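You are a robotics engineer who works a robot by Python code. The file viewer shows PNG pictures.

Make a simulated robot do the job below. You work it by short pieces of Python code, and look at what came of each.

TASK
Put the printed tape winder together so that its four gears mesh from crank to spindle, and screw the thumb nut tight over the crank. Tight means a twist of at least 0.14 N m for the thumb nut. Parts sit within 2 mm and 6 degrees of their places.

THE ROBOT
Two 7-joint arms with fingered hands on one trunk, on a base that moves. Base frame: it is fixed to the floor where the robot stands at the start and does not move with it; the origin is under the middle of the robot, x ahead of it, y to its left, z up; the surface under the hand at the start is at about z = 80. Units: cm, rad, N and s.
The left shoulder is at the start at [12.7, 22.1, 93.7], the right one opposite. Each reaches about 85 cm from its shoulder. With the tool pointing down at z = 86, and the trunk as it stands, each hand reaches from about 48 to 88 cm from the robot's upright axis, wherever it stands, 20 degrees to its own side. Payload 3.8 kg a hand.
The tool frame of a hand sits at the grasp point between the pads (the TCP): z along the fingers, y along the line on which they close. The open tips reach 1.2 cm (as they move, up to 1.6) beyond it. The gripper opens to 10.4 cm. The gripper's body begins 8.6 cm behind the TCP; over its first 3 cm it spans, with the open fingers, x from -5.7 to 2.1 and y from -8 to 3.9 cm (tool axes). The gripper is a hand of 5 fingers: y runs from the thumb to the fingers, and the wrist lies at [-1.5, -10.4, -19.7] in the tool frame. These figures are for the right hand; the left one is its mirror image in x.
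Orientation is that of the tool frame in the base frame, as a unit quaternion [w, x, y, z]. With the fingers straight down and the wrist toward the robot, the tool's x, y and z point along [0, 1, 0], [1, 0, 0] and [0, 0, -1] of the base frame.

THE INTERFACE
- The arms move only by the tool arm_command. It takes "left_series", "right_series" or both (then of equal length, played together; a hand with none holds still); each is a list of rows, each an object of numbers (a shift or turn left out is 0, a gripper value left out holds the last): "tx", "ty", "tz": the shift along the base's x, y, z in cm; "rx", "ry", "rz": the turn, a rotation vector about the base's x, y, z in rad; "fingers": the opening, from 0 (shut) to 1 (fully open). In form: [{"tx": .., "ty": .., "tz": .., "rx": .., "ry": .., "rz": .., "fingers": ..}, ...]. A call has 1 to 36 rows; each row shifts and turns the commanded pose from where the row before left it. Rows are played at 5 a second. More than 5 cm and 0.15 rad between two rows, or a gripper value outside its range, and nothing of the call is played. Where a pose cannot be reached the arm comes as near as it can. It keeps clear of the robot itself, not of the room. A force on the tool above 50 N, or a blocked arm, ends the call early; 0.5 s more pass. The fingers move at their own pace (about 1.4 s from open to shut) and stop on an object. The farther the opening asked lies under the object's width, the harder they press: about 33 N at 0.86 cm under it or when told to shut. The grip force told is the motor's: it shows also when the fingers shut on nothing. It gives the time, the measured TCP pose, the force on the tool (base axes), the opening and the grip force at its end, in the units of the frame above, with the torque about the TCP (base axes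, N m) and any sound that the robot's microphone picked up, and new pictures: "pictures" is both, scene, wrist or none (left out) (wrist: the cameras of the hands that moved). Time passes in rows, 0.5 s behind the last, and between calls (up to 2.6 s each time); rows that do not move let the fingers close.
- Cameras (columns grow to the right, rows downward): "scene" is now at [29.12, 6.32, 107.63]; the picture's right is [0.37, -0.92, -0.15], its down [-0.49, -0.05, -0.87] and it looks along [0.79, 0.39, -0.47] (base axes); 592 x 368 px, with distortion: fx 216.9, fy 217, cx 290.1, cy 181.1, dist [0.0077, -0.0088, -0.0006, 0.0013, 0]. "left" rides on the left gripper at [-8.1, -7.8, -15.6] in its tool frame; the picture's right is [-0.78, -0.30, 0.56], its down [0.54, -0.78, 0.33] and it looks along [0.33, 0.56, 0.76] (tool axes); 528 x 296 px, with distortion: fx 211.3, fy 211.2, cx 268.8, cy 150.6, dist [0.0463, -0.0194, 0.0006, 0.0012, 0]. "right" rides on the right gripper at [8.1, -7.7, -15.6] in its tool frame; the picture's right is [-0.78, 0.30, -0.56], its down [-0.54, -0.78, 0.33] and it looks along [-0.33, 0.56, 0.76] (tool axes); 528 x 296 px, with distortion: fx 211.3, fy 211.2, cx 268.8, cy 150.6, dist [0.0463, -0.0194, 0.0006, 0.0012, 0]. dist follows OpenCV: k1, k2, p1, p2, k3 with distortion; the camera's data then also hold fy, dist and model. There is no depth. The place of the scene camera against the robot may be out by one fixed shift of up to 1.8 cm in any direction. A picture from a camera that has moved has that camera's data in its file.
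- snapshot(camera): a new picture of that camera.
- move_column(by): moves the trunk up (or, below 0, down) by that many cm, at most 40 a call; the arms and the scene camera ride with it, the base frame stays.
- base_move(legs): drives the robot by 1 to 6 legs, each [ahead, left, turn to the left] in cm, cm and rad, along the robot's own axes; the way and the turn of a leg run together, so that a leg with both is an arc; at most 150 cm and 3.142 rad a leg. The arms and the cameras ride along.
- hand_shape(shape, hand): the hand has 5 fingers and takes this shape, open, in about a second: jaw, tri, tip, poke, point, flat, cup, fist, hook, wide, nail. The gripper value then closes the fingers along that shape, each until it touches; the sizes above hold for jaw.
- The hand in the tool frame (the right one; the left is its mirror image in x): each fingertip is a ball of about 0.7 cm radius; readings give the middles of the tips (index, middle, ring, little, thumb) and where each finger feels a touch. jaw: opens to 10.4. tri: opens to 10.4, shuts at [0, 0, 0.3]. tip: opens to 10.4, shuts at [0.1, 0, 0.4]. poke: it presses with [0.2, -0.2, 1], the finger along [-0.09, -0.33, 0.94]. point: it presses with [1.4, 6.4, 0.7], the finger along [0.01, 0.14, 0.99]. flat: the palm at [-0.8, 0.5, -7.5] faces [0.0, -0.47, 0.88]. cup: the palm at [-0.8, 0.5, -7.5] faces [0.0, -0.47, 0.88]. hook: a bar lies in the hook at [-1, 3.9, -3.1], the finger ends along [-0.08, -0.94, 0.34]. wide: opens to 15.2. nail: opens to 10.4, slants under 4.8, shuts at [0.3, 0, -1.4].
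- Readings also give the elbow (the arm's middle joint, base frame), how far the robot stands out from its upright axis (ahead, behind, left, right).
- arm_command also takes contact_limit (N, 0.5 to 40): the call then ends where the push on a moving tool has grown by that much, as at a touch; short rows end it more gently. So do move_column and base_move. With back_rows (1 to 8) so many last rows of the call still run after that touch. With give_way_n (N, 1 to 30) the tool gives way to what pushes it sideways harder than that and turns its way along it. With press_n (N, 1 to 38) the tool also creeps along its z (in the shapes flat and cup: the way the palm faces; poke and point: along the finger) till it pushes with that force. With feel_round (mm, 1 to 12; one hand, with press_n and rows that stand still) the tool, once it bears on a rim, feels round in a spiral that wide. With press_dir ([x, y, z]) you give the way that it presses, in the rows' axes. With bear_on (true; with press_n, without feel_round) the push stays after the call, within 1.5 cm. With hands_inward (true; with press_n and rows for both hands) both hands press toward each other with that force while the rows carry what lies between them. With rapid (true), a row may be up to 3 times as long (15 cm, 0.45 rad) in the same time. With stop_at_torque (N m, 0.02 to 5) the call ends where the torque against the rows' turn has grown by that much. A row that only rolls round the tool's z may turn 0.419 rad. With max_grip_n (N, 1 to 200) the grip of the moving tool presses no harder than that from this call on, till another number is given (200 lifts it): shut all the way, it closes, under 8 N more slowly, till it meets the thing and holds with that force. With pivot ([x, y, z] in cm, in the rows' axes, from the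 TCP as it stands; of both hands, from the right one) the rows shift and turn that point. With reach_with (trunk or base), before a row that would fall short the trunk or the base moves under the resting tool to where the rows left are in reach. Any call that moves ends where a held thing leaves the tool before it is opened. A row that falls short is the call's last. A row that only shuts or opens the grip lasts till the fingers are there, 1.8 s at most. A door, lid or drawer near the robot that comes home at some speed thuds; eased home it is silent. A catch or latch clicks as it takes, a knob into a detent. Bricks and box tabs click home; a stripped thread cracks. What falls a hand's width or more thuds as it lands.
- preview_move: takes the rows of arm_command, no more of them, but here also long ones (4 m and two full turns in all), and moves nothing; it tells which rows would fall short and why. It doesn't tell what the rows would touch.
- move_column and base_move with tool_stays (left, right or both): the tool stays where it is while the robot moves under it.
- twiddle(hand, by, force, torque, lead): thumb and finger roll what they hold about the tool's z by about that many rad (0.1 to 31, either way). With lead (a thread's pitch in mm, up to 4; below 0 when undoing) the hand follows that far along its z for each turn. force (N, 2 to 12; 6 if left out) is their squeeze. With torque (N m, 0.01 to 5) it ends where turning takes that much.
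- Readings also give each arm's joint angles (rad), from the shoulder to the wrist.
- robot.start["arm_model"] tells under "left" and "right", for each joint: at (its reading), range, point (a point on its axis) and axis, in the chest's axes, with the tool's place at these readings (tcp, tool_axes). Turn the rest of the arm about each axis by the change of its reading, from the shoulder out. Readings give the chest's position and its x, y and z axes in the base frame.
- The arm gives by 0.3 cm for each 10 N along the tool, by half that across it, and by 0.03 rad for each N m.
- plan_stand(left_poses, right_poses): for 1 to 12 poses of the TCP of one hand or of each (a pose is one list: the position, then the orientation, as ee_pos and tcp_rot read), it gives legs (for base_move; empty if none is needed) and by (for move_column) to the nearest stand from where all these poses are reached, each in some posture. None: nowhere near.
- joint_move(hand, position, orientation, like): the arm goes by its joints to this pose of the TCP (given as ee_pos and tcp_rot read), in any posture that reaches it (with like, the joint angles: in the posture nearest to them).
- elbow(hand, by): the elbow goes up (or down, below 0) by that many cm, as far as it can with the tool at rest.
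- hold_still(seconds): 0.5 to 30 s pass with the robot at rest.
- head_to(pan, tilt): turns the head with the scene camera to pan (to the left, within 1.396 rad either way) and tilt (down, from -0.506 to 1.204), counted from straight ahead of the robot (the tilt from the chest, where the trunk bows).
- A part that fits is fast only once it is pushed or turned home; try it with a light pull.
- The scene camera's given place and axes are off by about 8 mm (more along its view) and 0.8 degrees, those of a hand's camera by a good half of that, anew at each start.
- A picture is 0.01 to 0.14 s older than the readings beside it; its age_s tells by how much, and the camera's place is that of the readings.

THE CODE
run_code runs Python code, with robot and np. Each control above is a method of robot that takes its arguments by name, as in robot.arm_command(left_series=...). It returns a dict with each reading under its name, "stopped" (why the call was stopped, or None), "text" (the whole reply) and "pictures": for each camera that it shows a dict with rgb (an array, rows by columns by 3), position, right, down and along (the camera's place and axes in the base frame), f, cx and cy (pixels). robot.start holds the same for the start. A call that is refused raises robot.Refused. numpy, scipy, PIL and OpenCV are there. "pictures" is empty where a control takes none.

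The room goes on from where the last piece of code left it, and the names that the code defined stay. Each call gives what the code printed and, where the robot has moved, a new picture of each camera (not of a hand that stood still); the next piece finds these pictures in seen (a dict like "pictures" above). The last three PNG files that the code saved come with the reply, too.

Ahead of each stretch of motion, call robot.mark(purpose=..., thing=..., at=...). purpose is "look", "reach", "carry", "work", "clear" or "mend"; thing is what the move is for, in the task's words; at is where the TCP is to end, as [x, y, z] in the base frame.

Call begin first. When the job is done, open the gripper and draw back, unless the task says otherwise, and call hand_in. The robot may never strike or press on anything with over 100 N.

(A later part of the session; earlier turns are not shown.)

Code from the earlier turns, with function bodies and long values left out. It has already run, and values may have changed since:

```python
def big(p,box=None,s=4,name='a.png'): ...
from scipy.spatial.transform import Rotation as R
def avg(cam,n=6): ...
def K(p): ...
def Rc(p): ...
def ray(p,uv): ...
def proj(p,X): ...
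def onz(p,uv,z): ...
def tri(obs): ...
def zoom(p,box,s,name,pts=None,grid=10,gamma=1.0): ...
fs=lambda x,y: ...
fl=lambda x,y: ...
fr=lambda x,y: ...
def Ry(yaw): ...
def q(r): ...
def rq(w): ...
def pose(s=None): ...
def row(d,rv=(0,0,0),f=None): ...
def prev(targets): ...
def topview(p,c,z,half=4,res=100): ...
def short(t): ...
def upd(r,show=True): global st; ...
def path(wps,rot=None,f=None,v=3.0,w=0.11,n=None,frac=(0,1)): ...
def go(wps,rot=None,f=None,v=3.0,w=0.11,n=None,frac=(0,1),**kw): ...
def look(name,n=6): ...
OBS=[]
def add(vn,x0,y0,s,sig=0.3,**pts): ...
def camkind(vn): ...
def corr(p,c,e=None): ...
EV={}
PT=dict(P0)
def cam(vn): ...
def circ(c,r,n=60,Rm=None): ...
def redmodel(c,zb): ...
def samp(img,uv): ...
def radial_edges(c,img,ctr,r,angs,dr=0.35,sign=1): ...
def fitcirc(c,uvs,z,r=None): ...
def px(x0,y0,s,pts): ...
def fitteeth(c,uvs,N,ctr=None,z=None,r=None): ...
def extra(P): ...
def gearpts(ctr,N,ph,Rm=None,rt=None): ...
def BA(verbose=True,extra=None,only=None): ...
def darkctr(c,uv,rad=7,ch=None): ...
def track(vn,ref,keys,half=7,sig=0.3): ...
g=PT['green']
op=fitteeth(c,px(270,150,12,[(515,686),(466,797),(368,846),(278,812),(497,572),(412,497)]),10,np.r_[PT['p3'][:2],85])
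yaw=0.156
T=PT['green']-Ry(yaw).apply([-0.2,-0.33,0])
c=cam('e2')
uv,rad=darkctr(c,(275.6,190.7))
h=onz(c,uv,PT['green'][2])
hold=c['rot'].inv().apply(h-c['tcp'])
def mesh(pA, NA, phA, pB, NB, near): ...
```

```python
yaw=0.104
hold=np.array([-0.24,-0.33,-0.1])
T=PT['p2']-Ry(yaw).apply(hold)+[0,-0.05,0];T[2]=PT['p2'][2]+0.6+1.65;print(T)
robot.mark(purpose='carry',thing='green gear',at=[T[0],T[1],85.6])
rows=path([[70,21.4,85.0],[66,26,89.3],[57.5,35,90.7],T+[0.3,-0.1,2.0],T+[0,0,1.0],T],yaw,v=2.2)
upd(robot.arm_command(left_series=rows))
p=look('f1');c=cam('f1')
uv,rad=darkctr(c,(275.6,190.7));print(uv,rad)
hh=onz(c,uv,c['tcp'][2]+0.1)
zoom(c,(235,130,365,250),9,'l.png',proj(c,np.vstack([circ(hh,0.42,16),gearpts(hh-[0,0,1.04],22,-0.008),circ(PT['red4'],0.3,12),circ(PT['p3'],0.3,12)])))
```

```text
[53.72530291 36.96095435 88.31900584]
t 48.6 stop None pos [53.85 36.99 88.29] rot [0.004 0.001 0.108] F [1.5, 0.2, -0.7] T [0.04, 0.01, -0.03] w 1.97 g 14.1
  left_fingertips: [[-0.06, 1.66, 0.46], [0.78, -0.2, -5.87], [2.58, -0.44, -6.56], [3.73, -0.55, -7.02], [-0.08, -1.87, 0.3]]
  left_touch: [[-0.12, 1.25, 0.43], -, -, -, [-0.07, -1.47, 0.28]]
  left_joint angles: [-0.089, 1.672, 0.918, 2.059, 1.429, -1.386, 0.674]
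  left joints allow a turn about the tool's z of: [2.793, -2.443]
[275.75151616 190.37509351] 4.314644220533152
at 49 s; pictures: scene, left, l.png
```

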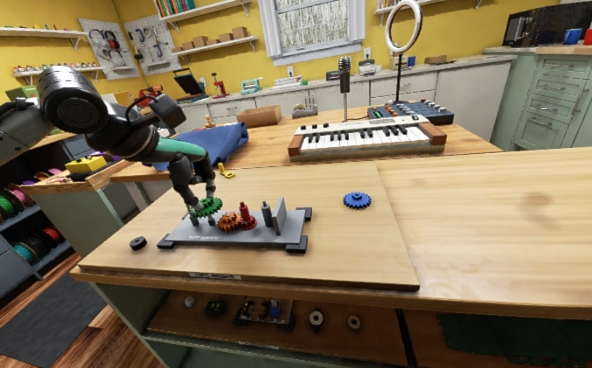

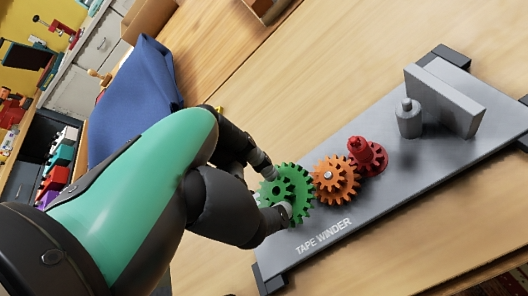

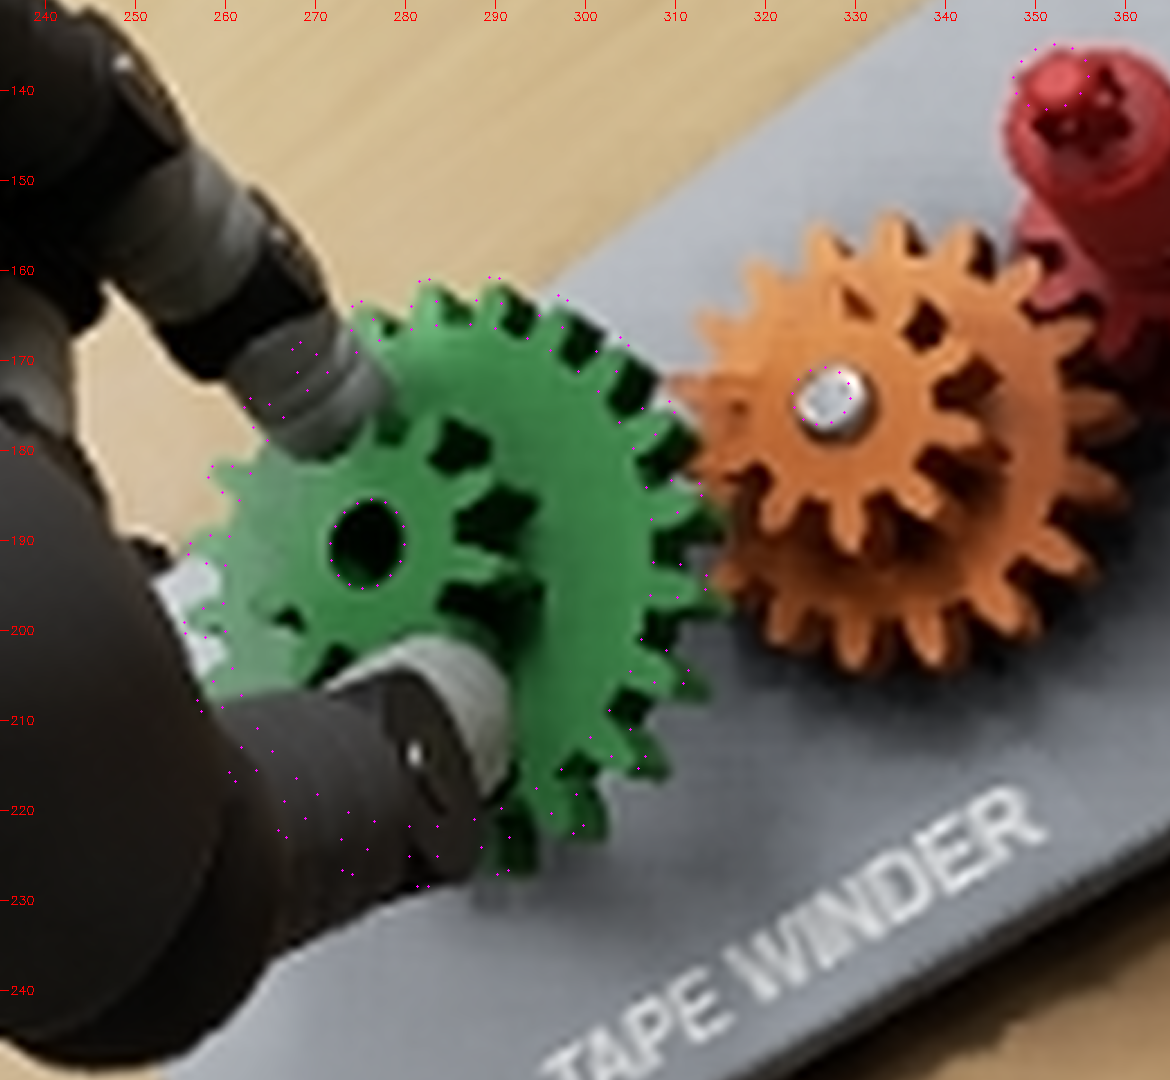

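```python
track('f1','d4',['kBR','cBR','wallF','wallF2','roller','wallB'],half=4)
add('f1',235,130,9,0.4,red4=(1056,80),p3=(828,399))
c=cam('f1');zoom(c,(235,240,320,296),12,'l.png',proj(c,[PT['cFL']]))
for vn in ('e1','e2'):
    c=cam(vn);uv,rad=darkctr(c,proj(c,PT['blue'])[0],rad=16);OBS.append(('blue',vn,tuple(uv),0.4));print(uv)
OBS.append(('green','e1',(278.17,193.51),0.3))
BA(extra=extra,only=['f1','e1','e2','p1','p2','p3','p4','green','blue','cFR'])
c=cam('f1');uv,rad=darkctr(c,(275.6,190.7));zt=c['tcp'][2]+EV['f1'][2]+0.07;h=onz(c,uv,zt);print(h,PT['p2']-h)
gp=fitteeth(c,px(235,130,9,[(706,497),(708,582),(683,676),(637,758),(683,425),(627,355),(562,307),(495,285),(428,285),(212,465),(187,548)]),22,h-[0,0,1.04]);print(gp)
op=fitteeth(c,px(235,130,9,[(982,432),(938,512),(852,552),(767,530),(972,342),(912,283)]),10,np.r_[PT['p3'][:2],85]);print(op)
print(mesh(PT['p3'],10,op[0][4],PT['p2'],22,gp[0][4]))
```

```text
kBR [ 2.65 -0.39] 0.993
cBR [ 2.09 -0.06] 0.988
wallF [2.29 0.39] 0.954
wallF2 [1.34 0.81] 0.914
roller [0.93 1.17] 0.877
wallB [ 0.66 -0.44] 0.909
[433.07141491 182.92282716]
[428.35560119 178.27635963]
cost 56.4 230 L [-0.2846  0.1725  0.4331 -0.0014  0.0034 -0.0019]
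e1 [ 0.0335  0.0384  0.0427  0.      0.     -0.0001]
e2 [ 0.0046  0.0272 -0.0018  0.     -0.     -0.    ]
f1 [ 0.0349  0.0473 -0.0203  0.0016 -0.001   0.0039]
blue [67.19 11.   83.24] maxerr 0.1
cFR [52.6  18.22 82.66] maxerr 0.7
green [69.92 21.22 83.36] maxerr 0.3
p1 [52.67 40.43 87.84] maxerr 0.5
p2 [53.42 36.74 86.04] maxerr 0.3
p3 [54.22 32.76 85.1 ] maxerr 0.7
p4 [54.92 29.28 84.73] maxerr 0.2
[53.51250735 36.56761581 88.33967378] [-0.08907267  0.16851411 -2.29689077]
(array([53.51249745, 36.5676235 , 87.24275529,  2.93968582, -0.01845007]), np.float64(0.5690357883402779))
(array([54.2223958 , 32.7587175 , 84.77748617,  1.47355391, -0.2841248 ]), np.float64(0.11566936739561753))
-0.010906986317255979
at 49 s; pictures: l.png
```

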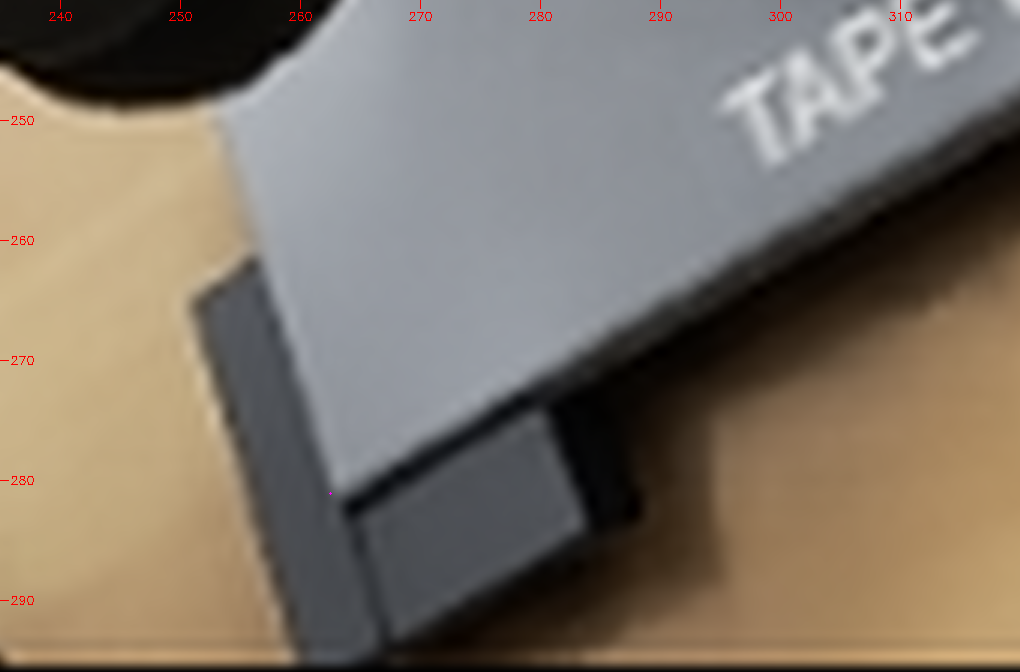

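```python
add('f1',235,240,12,0.4,cFL=(339,501))
BA(extra=extra,only=['f1','p2','green'])
c=cam('f1');zt=c['tcp'][2]+EV['f1'][2]+0.03;h=onz(c,uv,zt);d=PT['p2']-h;print(h,d)
rows=[row([d[0],d[1],-0.1],[-0.003,0,0.007]),row([0,0,-0.15]),row([0,0,-0.2]),row([0,0,-0.2])]+[row([0,0,-0.28])]*8
print(sum(r['tz'] for r in rows))
upd(robot.arm_command(left_series=rows,contact_limit=3.5))
p=look('f2');c=cam('f2')
zoom(c,(235,130,365,250),9,'l.png',proj(c,np.vstack([circ(PT['p2'],0.3,12),circ(PT['red4'],0.3,12),circ(PT['p3'],0.3,12)])))
```

```text
cost 56.9 232 L [-0.2836  0.1728  0.435  -0.0014  0.0034 -0.0021]
f1 [ 0.0496  0.0495 -0.014   0.0023 -0.0013  0.0029]
green [69.92 21.22 83.36] maxerr 0.3
p2 [53.42 36.74 86.04] maxerr 0.3
[53.5432798  36.59170715 88.30595316] [-0.12262619  0.14571007 -2.26734013]
-2.89
t 50.2 stop stopped in row 6 (left hand): the force on the tool changed by as much as was asked; the commanded pose now lies on the row's line, as far along as the tool got pos [53.7  37.25 87.69] rot [0.003 0.    0.108] F [0.2, -0.1, 3.3] T [-0.07, -0.07, 0.0] w 1.9 g 14.7
  left_fingertips: [[0.03, 1.59, 0.47], [0.78, -0.2, -5.87], [2.58, -0.44, -6.56], [3.73, -0.55, -7.02], [-0.12, -1.74, 0.25]]
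  left_touch: [[-0.06, 1.32, 0.5], -, -, -, [-0.26, -1.45, 0.43]]
  left_joint angles: [-0.087, 1.653, 0.911, 2.068, 1.417, -1.384, 0.667]
  left joints allow a turn about the tool's z of: [2.793, -2.618]
  stopped in row 6 (left hand): the force on the tool changed by as much as was asked; the commanded pose now lies on the row's line, as far along as the tool got
at 50 s; pictures: scene, left, l.png
```

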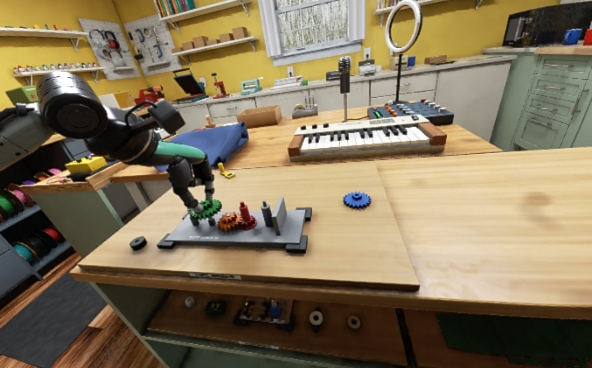

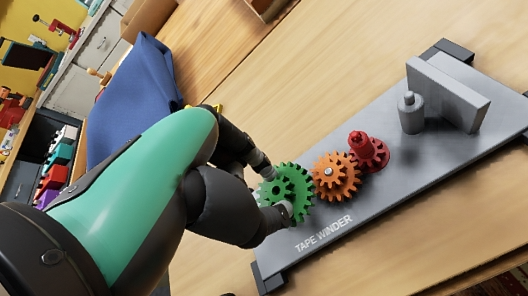

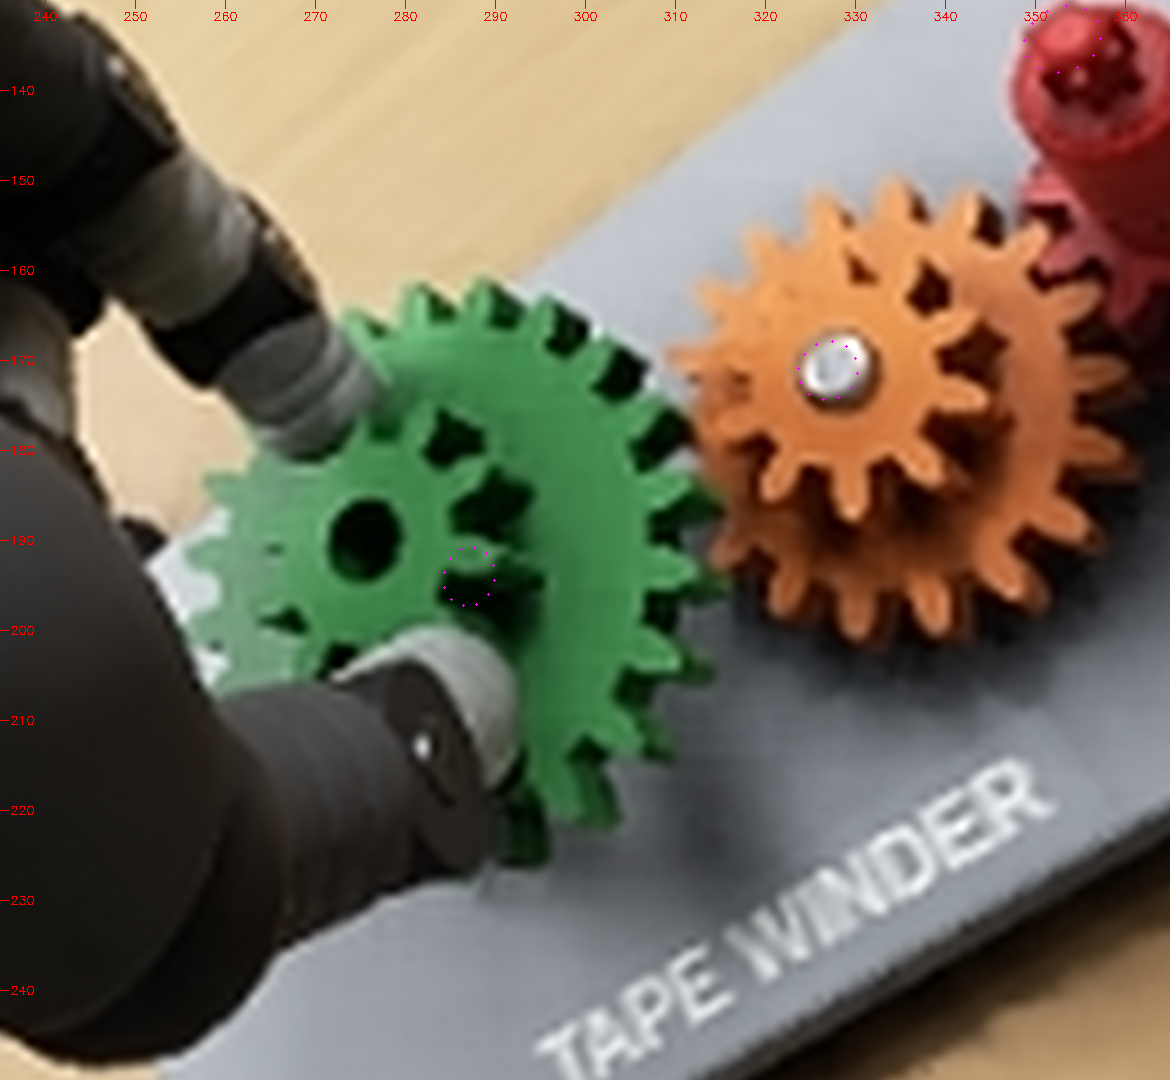

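```python
track('f2','f1',['kBR','cBR','wallF','wallF2','roller','wallB','cFL','p3','red4'],half=4)
BA(extra=extra,only=['f1','f2','p2','p3','green'])
c=cam('f2');uv,rad=darkctr(c,(275.6,190.7));zt=c['tcp'][2]+EV['f2'][2]+0.05;h=onz(c,uv,zt);d=PT['p2']-h;print(uv,rad,h,d)
w=px(235,130,9,[(697,482),(703,570),(683,668),(637,750),(670,410),(613,345),(549,297),(482,279),(416,283),(207,478),(184,556)])
print(fitteeth(c,w,22,h-[0,0,1.04]),fitteeth(c,w,22,z=zt-1.04))
zoom(c,(245,150,325,235),13,'l.png',proj(c,np.vstack([circ(h,0.42,16),gearpts(h-[0,0,1.04],22,0.02),gearpts(h,10,-0.18)])),gamma=0.7)
```

```text
kBR [ 1.43 -0.72] 0.993
cBR [ 1.07 -0.58] 0.995
wallF [ 1.13 -0.99] 0.993
wallF2 [ 1.26 -0.85] 0.992
roller [ 0.77 -0.83] 0.984
wallB [ 0.98 -0.58] 0.989
cFL [ 0.38 -0.27] 0.995
p3 [ 0.43 -0.39] 0.974
red4 [ 0.33 -0.64] 0.99
cost 59.1 250 L [-0.2797  0.1743  0.4448 -0.0014  0.0037 -0.0021]
f1 [ 0.0516  0.047  -0.0109  0.0018 -0.001   0.0027]
f2 [-0.0193  0.0502 -0.0127  0.0014 -0.0016  0.0013]
green [69.92 21.22 83.35] maxerr 0.3
p2 [53.43 36.74 86.03] maxerr 0.3
p3 [54.23 32.76 85.09] maxerr 0.8
[275.58874581 189.99092827] 4.251941534974933 [53.50952797 36.93277143 87.72725169] [-0.08391418 -0.19507822 -1.69515458]
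(array([53.50949462, 36.9327976 , 86.6713783 ,  2.96926678,  0.01364626]), np.float64(0.46209793642861874)) (array([53.47213863, 36.95304577, 86.68725169,  2.98651415,  0.01828169]), np.float64(0.3813810595584438))
at 50 s; pictures: l.png
```

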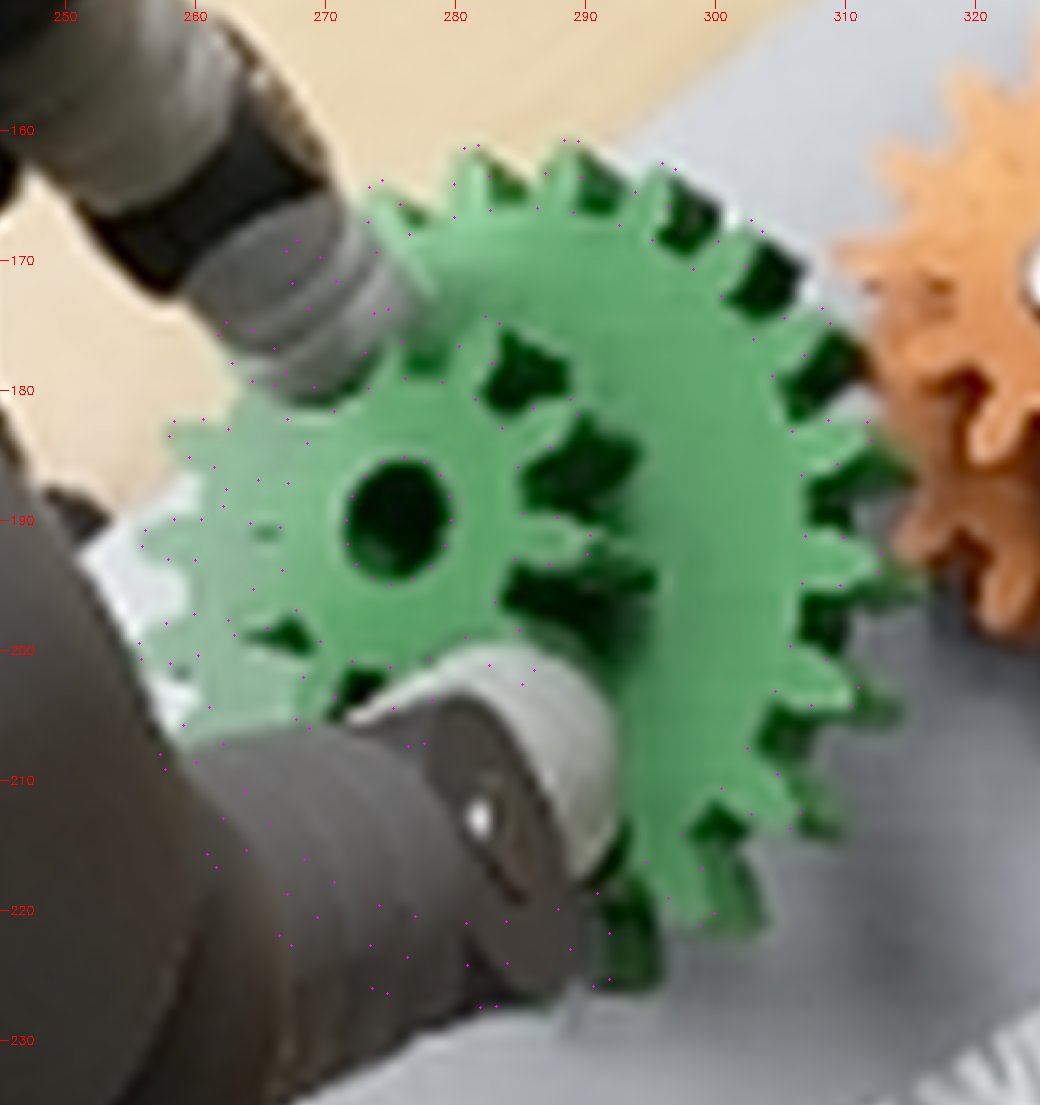

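```python
rows=[row([-0.02,-0.06,0],[0,0,-0.008])]*3+[row([0,0,0])]*9
upd(robot.arm_command(left_series=rows,press_n=3))
p=look('f3');c=cam('f3')
zoom(c,(235,120,365,240),9,'l.png',proj(c,np.vstack([circ(PT['p2'],0.3,12),circ(PT['red4'],0.3,12),circ(PT['p3'],0.3,12)])))
```

```text
t 53.0 stop None pos [53.57 37.04 86.73] rot [-0.001  0.004  0.091] F [0.9, -0.2, -0.5] T [-0.02, -0.01, 0.0] w 1.93 g 5.6
  left_mean force: [0.24, -0.44, -0.04]
  left_fingertips: [[-0.14, 1.75, 0.4], [0.78, -0.2, -5.87], [2.58, -0.44, -6.56], [3.73, -0.55, -7.02], [0.02, -1.93, 0.27]]
  left_touch: [[-0.01, 1.35, 0.52], -, -, -, [0.09, -1.53, 0.43]]
  left_joint angles: [-0.094, 1.637, 0.895, 2.079, 1.412, -1.365, 0.654]
  left joints allow a turn about the tool's z of: [3.142, -2.618]
at 53 s; pictures: scene, left, l.png
```

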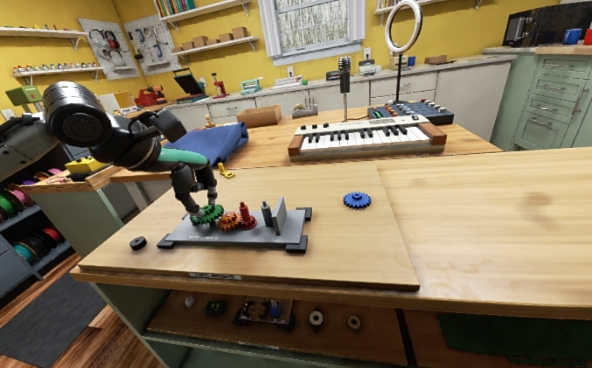

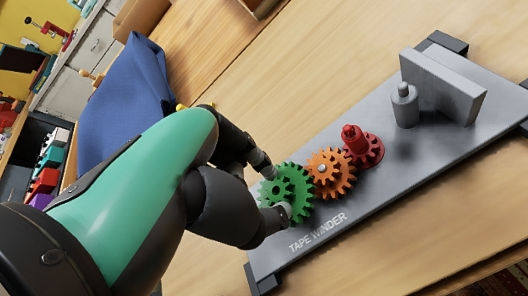

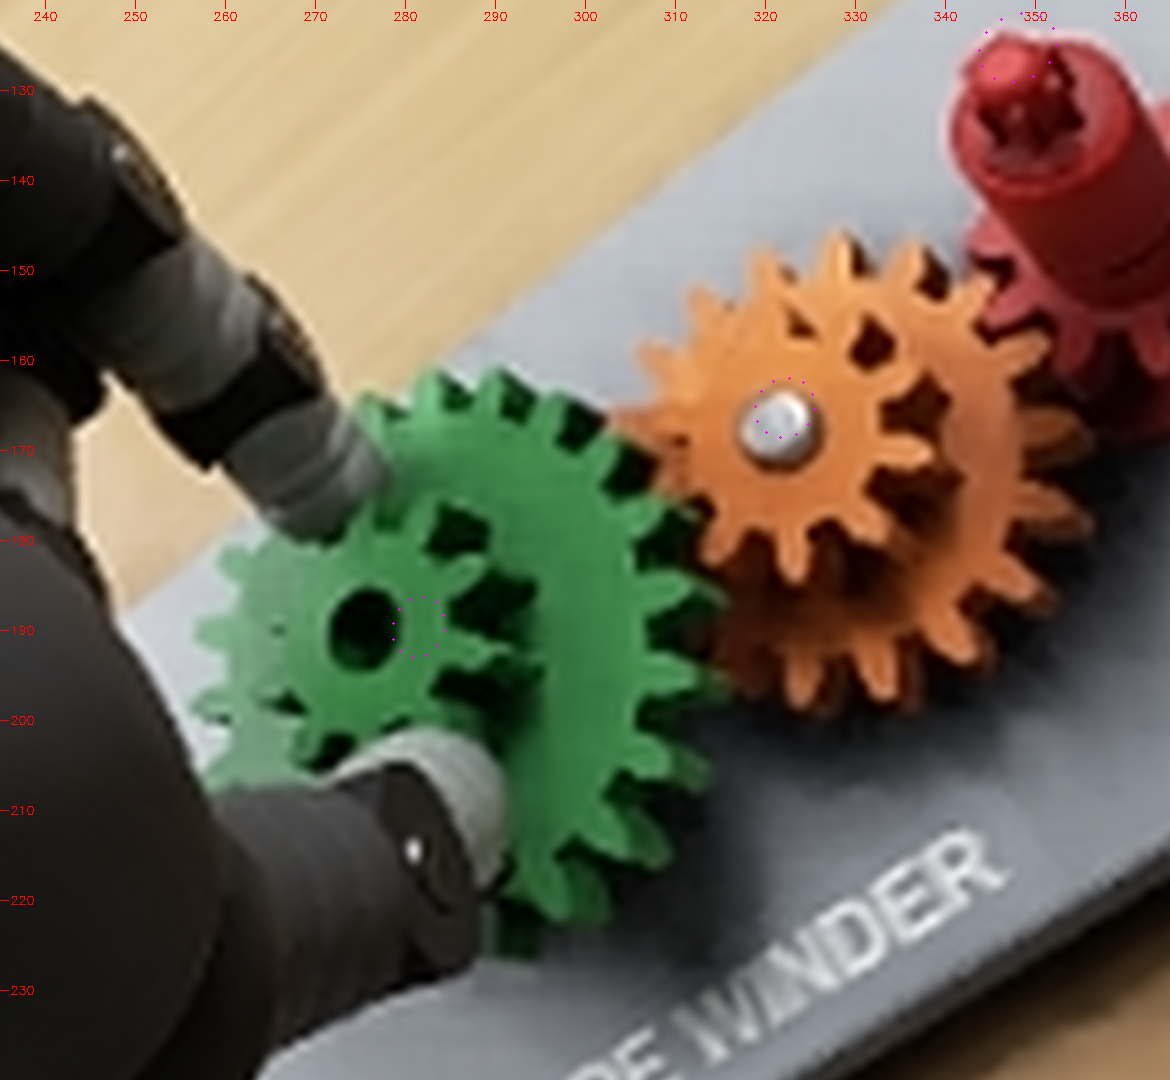

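```python
upd(robot.arm_command(left_series=[row([0,0,-0.22])]*7,contact_limit=3.5))
p=look('f4');c=cam('f4')
zoom(c,(235,110,365,240),9,'l.png',proj(c,np.vstack([circ(PT['p2'],0.3,12),circ(PT['red4'],0.3,12),circ(PT['p3'],0.3,12)])),gamma=0.8)
```

```text
t 54.9 stop stopped in row 7 (left hand): the force on the tool changed by as much as was asked; the commanded pose now lies on the row's line, as far along as the tool got pos [53.68 36.99 85.6 ] rot [-0.004  0.001  0.089] F [-0.2, -0.2, 0.0] T [0.03, -0.02, 0.01] w 2.18 g 9.6
  left_fingertips: [[-0.01, 1.61, 0.41], [0.78, -0.2, -5.87], [2.58, -0.44, -6.56], [3.73, -0.55, -7.02], [0.02, -1.93, 0.27]]
  left_touch: [[-0.05, 1.29, 0.39], -, -, -, [0.06, -1.52, 0.31]]
  left_joint angles: [-0.103, 1.621, 0.878, 2.094, 1.388, -1.346, 0.661]
  left joints allow a turn about the tool's z of: [3.142, -2.618]
  stopped in row 7 (left hand): the force on the tool changed by as much as was asked; the commanded pose now lies on the row's line, as far along as the tool got
at 55 s; pictures: scene, left, l.png
```

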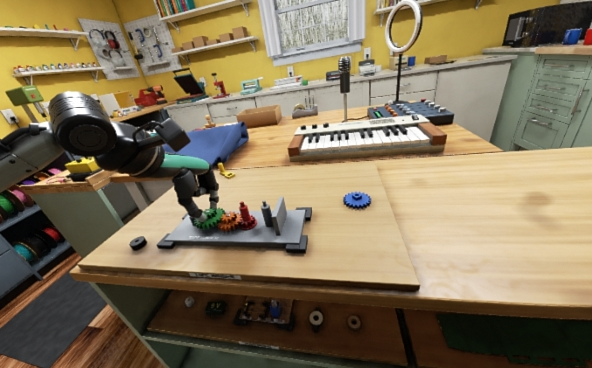

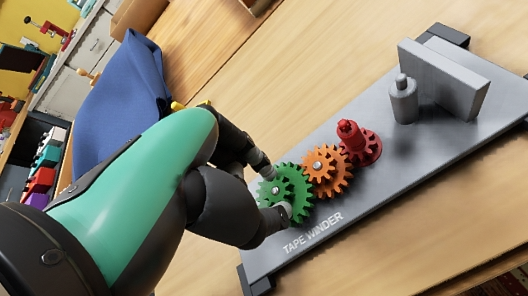

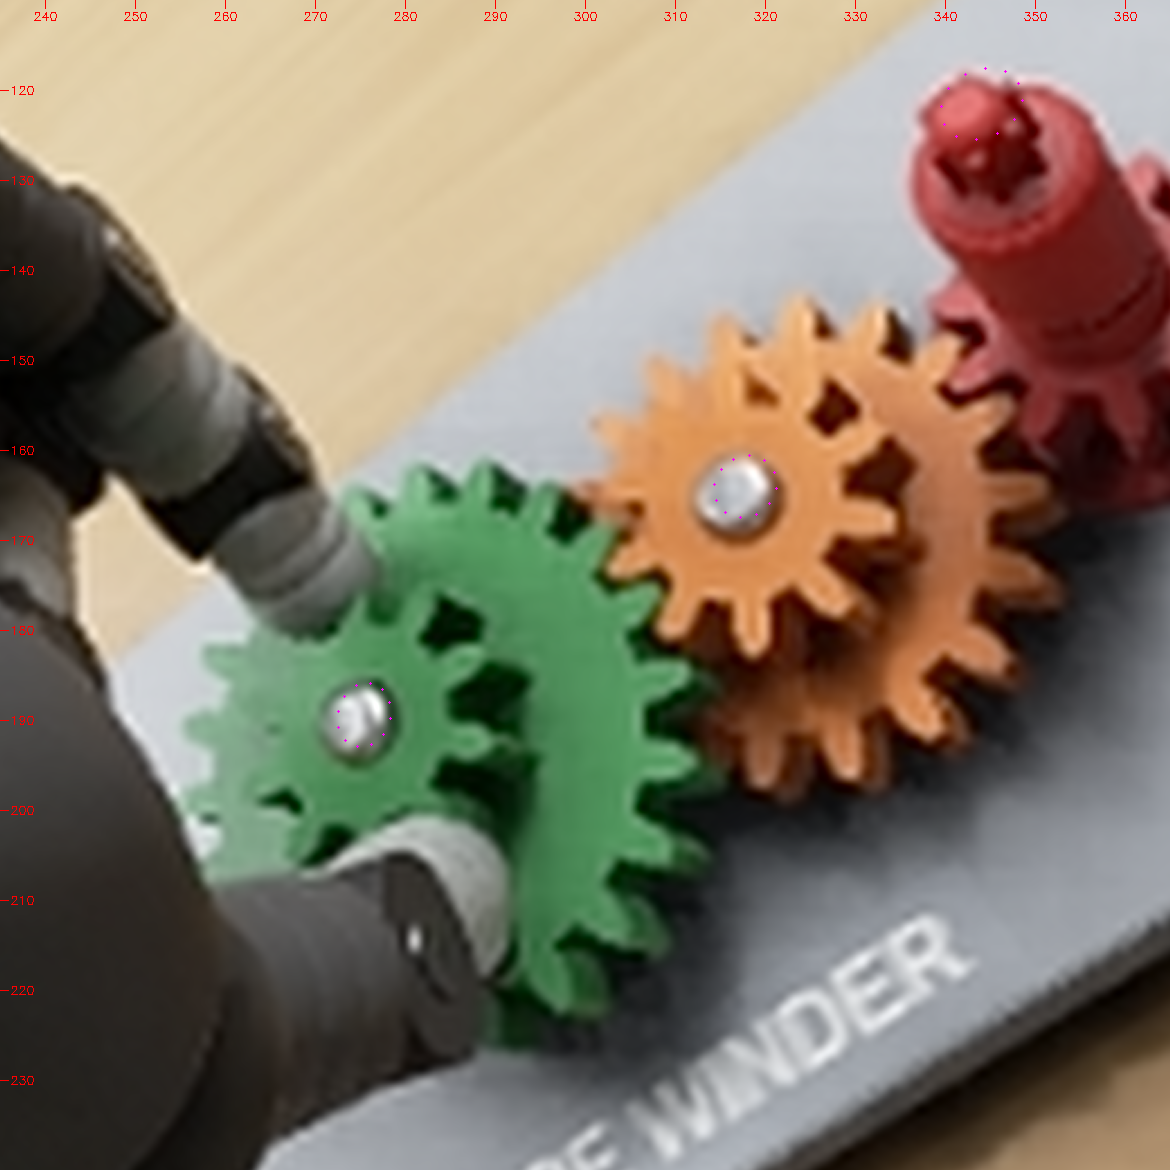

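```python
robot.mark(purpose='clear',thing='green gear',at=[54.4,36.9,89.9])
upd(robot.arm_command(left_series=[row([0,0,0],f=0.42),row([0,0,0.1],f=0.42),row([0,0,1.0]),row([0.1,0,1.7]),row([0.6,-0.2,1.5])]))
p=look('f5');c=cam('f5')
zoom(c,(255,150,360,255),11,'l.png',proj(c,np.vstack([circ(PT['p2'],0.3,12),circ(PT['p3'],0.3,12),circ(PT['p1'],0.3,12)])),gamma=0.8)
c=cam('e1');b=PT['blue']
cs=np.array([onz(c,u,b[2]) for u in px(375,135,9,[(440,303),(694,372),(615,577),(363,490)])]);print(cs,cs.mean(0))
for i in range(4):
    d=cs[(i+1)%4]-cs[i];print(np.linalg.norm(d),np.arctan2(d[1],d[0])%(np.pi/2))
print(fitteeth(c,px(375,135,9,[(510,91),(668,104),(820,155),(955,245),(1052,362),(1096,495),(1083,635),(1003,755),(875,843),(710,884),(540,880),(378,832),(242,752),(142,643),(87,537),(70,428),(93,325),(150,235),(245,160),(365,110)]),20,cs.mean(0)-[0,0,1]))
c=cam('b1');cs=np.array([onz(c,u,b[2]) for u in px(300,15,8,[(925,228),(1046,221),(1079,128)])])
for i in range(2):
    d=cs[(i+1)%4]-cs[i];print(np.linalg.norm(d),np.arctan2(d[1],d[0])%(np.pi/2))
```

```text
t 57.4 stop None pos [54.22 36.87 89.75] rot [-0.004  0.001  0.089] F [-0.2, -0.1, 0.6] T [0.02, 0.0, -0.01] w 4.51 g 0.0
  left_fingertips: [[-0.05, 2.95, 0.41], [0.95, -0.39, -4.87], [2.49, -0.69, -5.64], [3.73, -0.85, -6.2], [-0.07, -3.05, 0.32]]
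  left_joint angles: [-0.056, 1.714, 0.913, 2.012, 1.484, -1.388, 0.644]
  left joints allow a turn about the tool's z of: [2.618, -2.269]
[[68.13441363 11.02615911 83.23061376]
 [67.24874388 10.05156671 83.23061376]
 [66.21292173 10.99028556 83.23061376]
 [67.1183061  11.96218757 83.23061376]] [67.17859633 11.00754974 83.23061376]
1.3169059327582149 0.8331629456012513
1.397898638518545 0.8345362340253493
1.3282749635722955 0.8208162159487636
1.3815295122121352 0.8263964280067762
(array([67.17862061, 11.00759564, 82.42073823,  2.68293142, -0.11282912]), np.float64(0.2537718323562903))
1.3598481458798048 0.7771215509681673
1.4354046569045513 0.8257535374007128
at 57 s; pictures: scene, left, l.png
```

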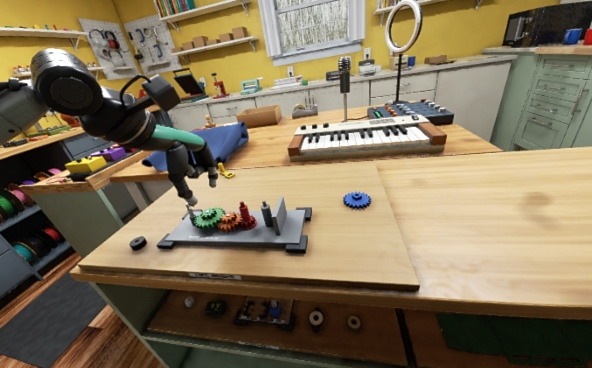

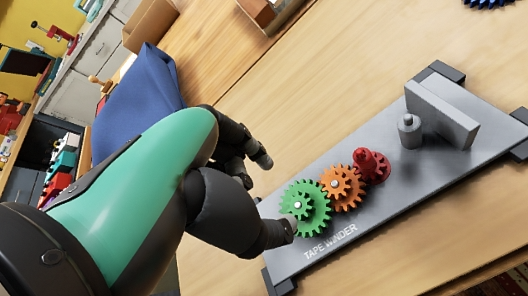

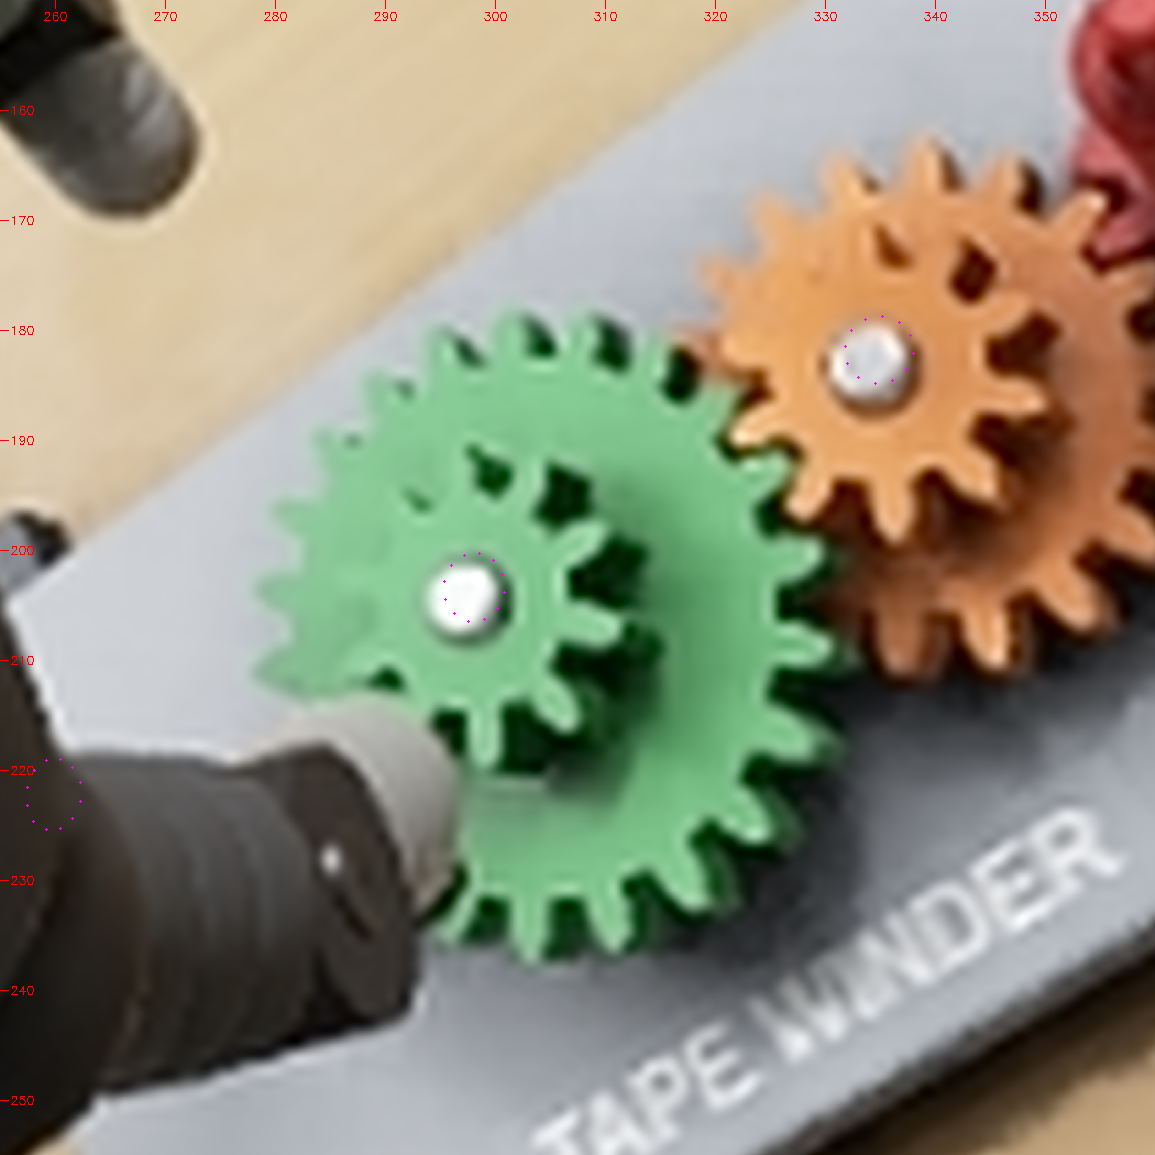

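```python
track('f5','f1',['kBR','cBR','wallF','wallF2','roller','wallB','cFL','p3','red4'],half=4)
track('f4','f2',['kBR','cBR','wallF','wallF2','roller','wallB','cFL','p3','red4'],half=4)
add('f5',255,150,11,p2=(464,595));add('f4',235,110,9,p2=(358,718))
BA(extra=extra,only=['f4','f5','p1','p2','p3','blue','green'])
c=cam('f5');gp=fitteeth(c,px(255,150,11,[(622,628),(576,728),(485,767),(605,524),(537,460)]),10,np.r_[PT['p2'][:2],85.8]);print(gp)
print(fitteeth(c,px(255,150,11,[(822,550),(830,648),(812,752),(765,838),(695,908),(615,950),(533,962),(783,455),(587,312),(510,313),(437,328),(370,375),(316,432),(273,510),(256,590),(252,675)]),22,np.r_[PT['p2'][:2],84.8]))
print('blue phase',mesh(PT['p2'],10,gp[0][4],PT['p1'],20,0.1))
def Rt(yaw,a=-0.05): return Ry(yaw)*R.from_rotvec([a,0,0])
rb=Rt(-0.742)
T=PT['blue']-rb.apply([-0.15,-0.33,0]);T[2]=84.2;print(T)
rows=path([[58.5,29.5,90.4],[65,16,88.3],T+[0,0.3,1.5],T],rb,f=0.26,v=2.6,frac=(0,0.9))
print(short(robot.preview_move(left_series=rows)['text']))
robot.mark(purpose='reach',thing='blue crank gear',at=[T[0],T[1],83.3])
upd(robot.arm_command(left_series=rows))
p=look('g1');c=cam('g1')
uv,rad=darkctr(c,proj(c,PT['blue'])[0]);h=onz(c,uv,PT['blue'][2]);print(uv,rad,h,c['rot'].inv().apply(h-c['tcp']))
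zoom(c,(240,145,340,245),10,'r.png',proj(c,np.vstack([circ(PT['blue'],0.42,16),gearpts(PT['blue']-[0,0,0.82],20,-0.113)])))
```

```text
kBR [-0.68  0.99] 0.992
cBR [-0.56  1.17] 0.991
wallF [-1.54  1.7 ] 0.993
wallF2 [-1.42  1.85] 0.989
roller [-1.32  1.55] 0.966
wallB [-1.05  1.45] 0.953
cFL [-1.44  1.13] 0.994
p3 [-1.41  1.17] 0.943
red4 [-1.72  1.08] 0.964
kBR [-1.14  0.14] 0.99
cBR [-1.28  0.3 ] 0.99
wallF [-2.13  0.85] 0.996
wallF2 [-1.98  0.89] 0.995
roller [-2.11  0.69] 0.982
wallB [-1.88  0.48] 0.987
cFL [-1.7   0.74] 0.992
p3 [-1.71  0.79] 0.958
red4 [-2.19  0.75] 0.976
cost 67.4 290 L [-0.2818  0.1786  0.4421 -0.0016  0.0035 -0.0021]
f4 [ 0.0137 -0.1071 -0.0608  0.001   0.0001  0.0003]
f5 [ 0.046  -0.1223 -0.0381 -0.0003 -0.001   0.002 ]
blue [67.19 11.01 83.23] maxerr 0.1
green [69.92 21.23 83.36] maxerr 0.3
p1 [52.67 40.44 87.83] maxerr 0.5
p2 [53.43 36.72 85.99] maxerr 0.5
p3 [54.22 32.79 85.09] maxerr 0.8
(array([53.43152144, 36.72397713, 85.86468992,  1.45218014, -0.23044777]), np.float64(0.29226054562178844))
(array([53.43148279, 36.7240053 , 84.85754384,  2.94700482, -0.02744794]), np.float64(0.336039391934101))
blue phase 0.10526189707023403
[67.53237034 10.89555507 84.2       ]
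every row is in reach
t 61.2 stop None pos [67.66 10.86 84.41] rot [-0.016 -0.045 -0.745] F [-0.1, -0.5, 0.4] T [-0.01, -0.01, 0.02] w 2.95 g 0.1
  left_fingertips: [[0.01, 2.01, 0.27], [0.92, -0.4, -4.71], [2.49, -0.69, -5.64], [3.57, -0.75, -6.22], [0.01, -2.11, 0.32]]
  left_joint angles: [-0.623, 2.485, 1.108, 1.496, 1.993, -0.806, -0.024]
  left joints allow a turn about the tool's z of: [0.698, -1.047]
[284.62343208 199.07187749] 4.3364906600501 [67.05276007 11.22148119 83.23258942] [-0.1480444  -0.74533953  1.1437904 ]
at 61 s; pictures: scene, left, r.png
```

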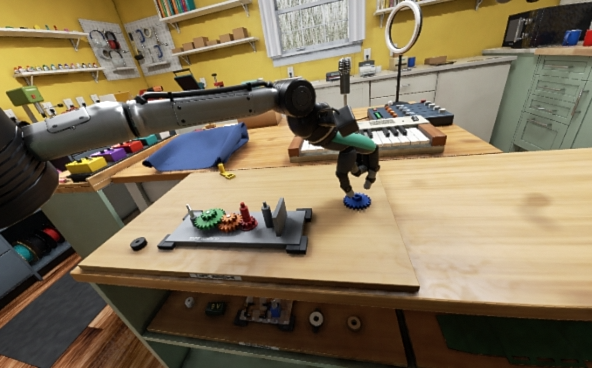

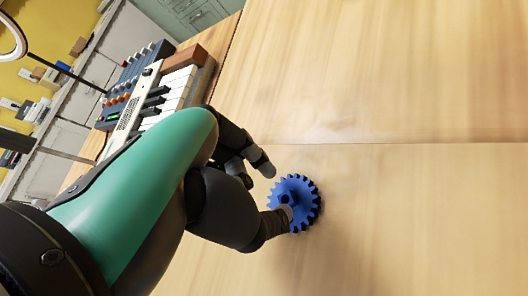

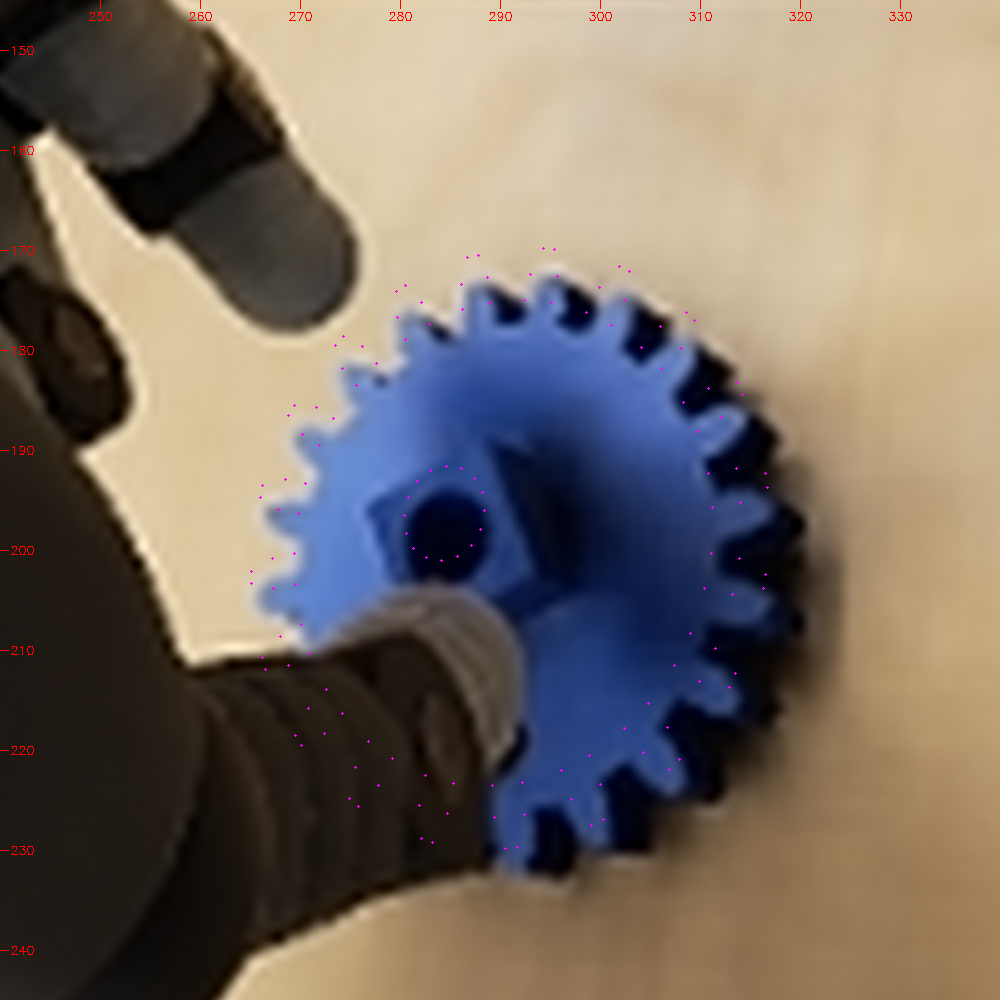

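```python
OBS.append(('blue','g1',tuple(uv),0.4))
rows=[row([-0.12,0.11,-0.25]),row([-0.11,0.10,-0.25]),row([0,0,-0.2]),row([0,0,-0.15])]+[row([0,0,-0.1])]*5
upd(robot.arm_command(left_series=rows,contact_limit=2.0))
p=look('g2');c=cam('g2')
uv,rad=darkctr(c,(277,191));h=onz(c,uv,PT['blue'][2]);print(uv,rad,h,c['rot'].inv().apply(h-c['tcp']))
zoom(c,(240,145,340,245),10,'r.png',proj(c,np.vstack([circ(h,0.42,16),gearpts(h-[0,0,0.82],20,-0.113)])),gamma=0.7)
```

```text
t 63.7 stop stopped in row 9 (left hand): the force on the tool changed by as much as was asked; the commanded pose now lies on the row's line, as far along as the tool got pos [67.36 10.98 83.22] rot [-0.016 -0.048 -0.745] F [-0.1, 0.9, 2.9] T [0.03, 0.01, -0.02] w 2.77 g 0.1
  left_fingertips: [[0.01, 2.01, 0.27], [0.92, -0.4, -4.71], [2.49, -0.69, -5.64], [3.57, -0.75, -6.22], [0.01, -2.11, 0.32]]
  left_touch: [-, -, -, -, [0.12, -2.41, 1.24]]
  left_joint angles: [-0.63, 2.47, 1.093, 1.525, 1.976, -0.78, -0.014]
  left joints allow a turn about the tool's z of: [0.698, -1.047]
  stopped in row 9 (left hand): the force on the tool changed by as much as was asked; the commanded pose now lies on the row's line, as far along as the tool got
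[276.46741477 193.12402995] 4.337064080305176 [67.04612335 11.21573544 83.23258942] [-0.03965955 -0.3894367  -0.03185   ]
at 64 s; pictures: scene, left, r.png
```

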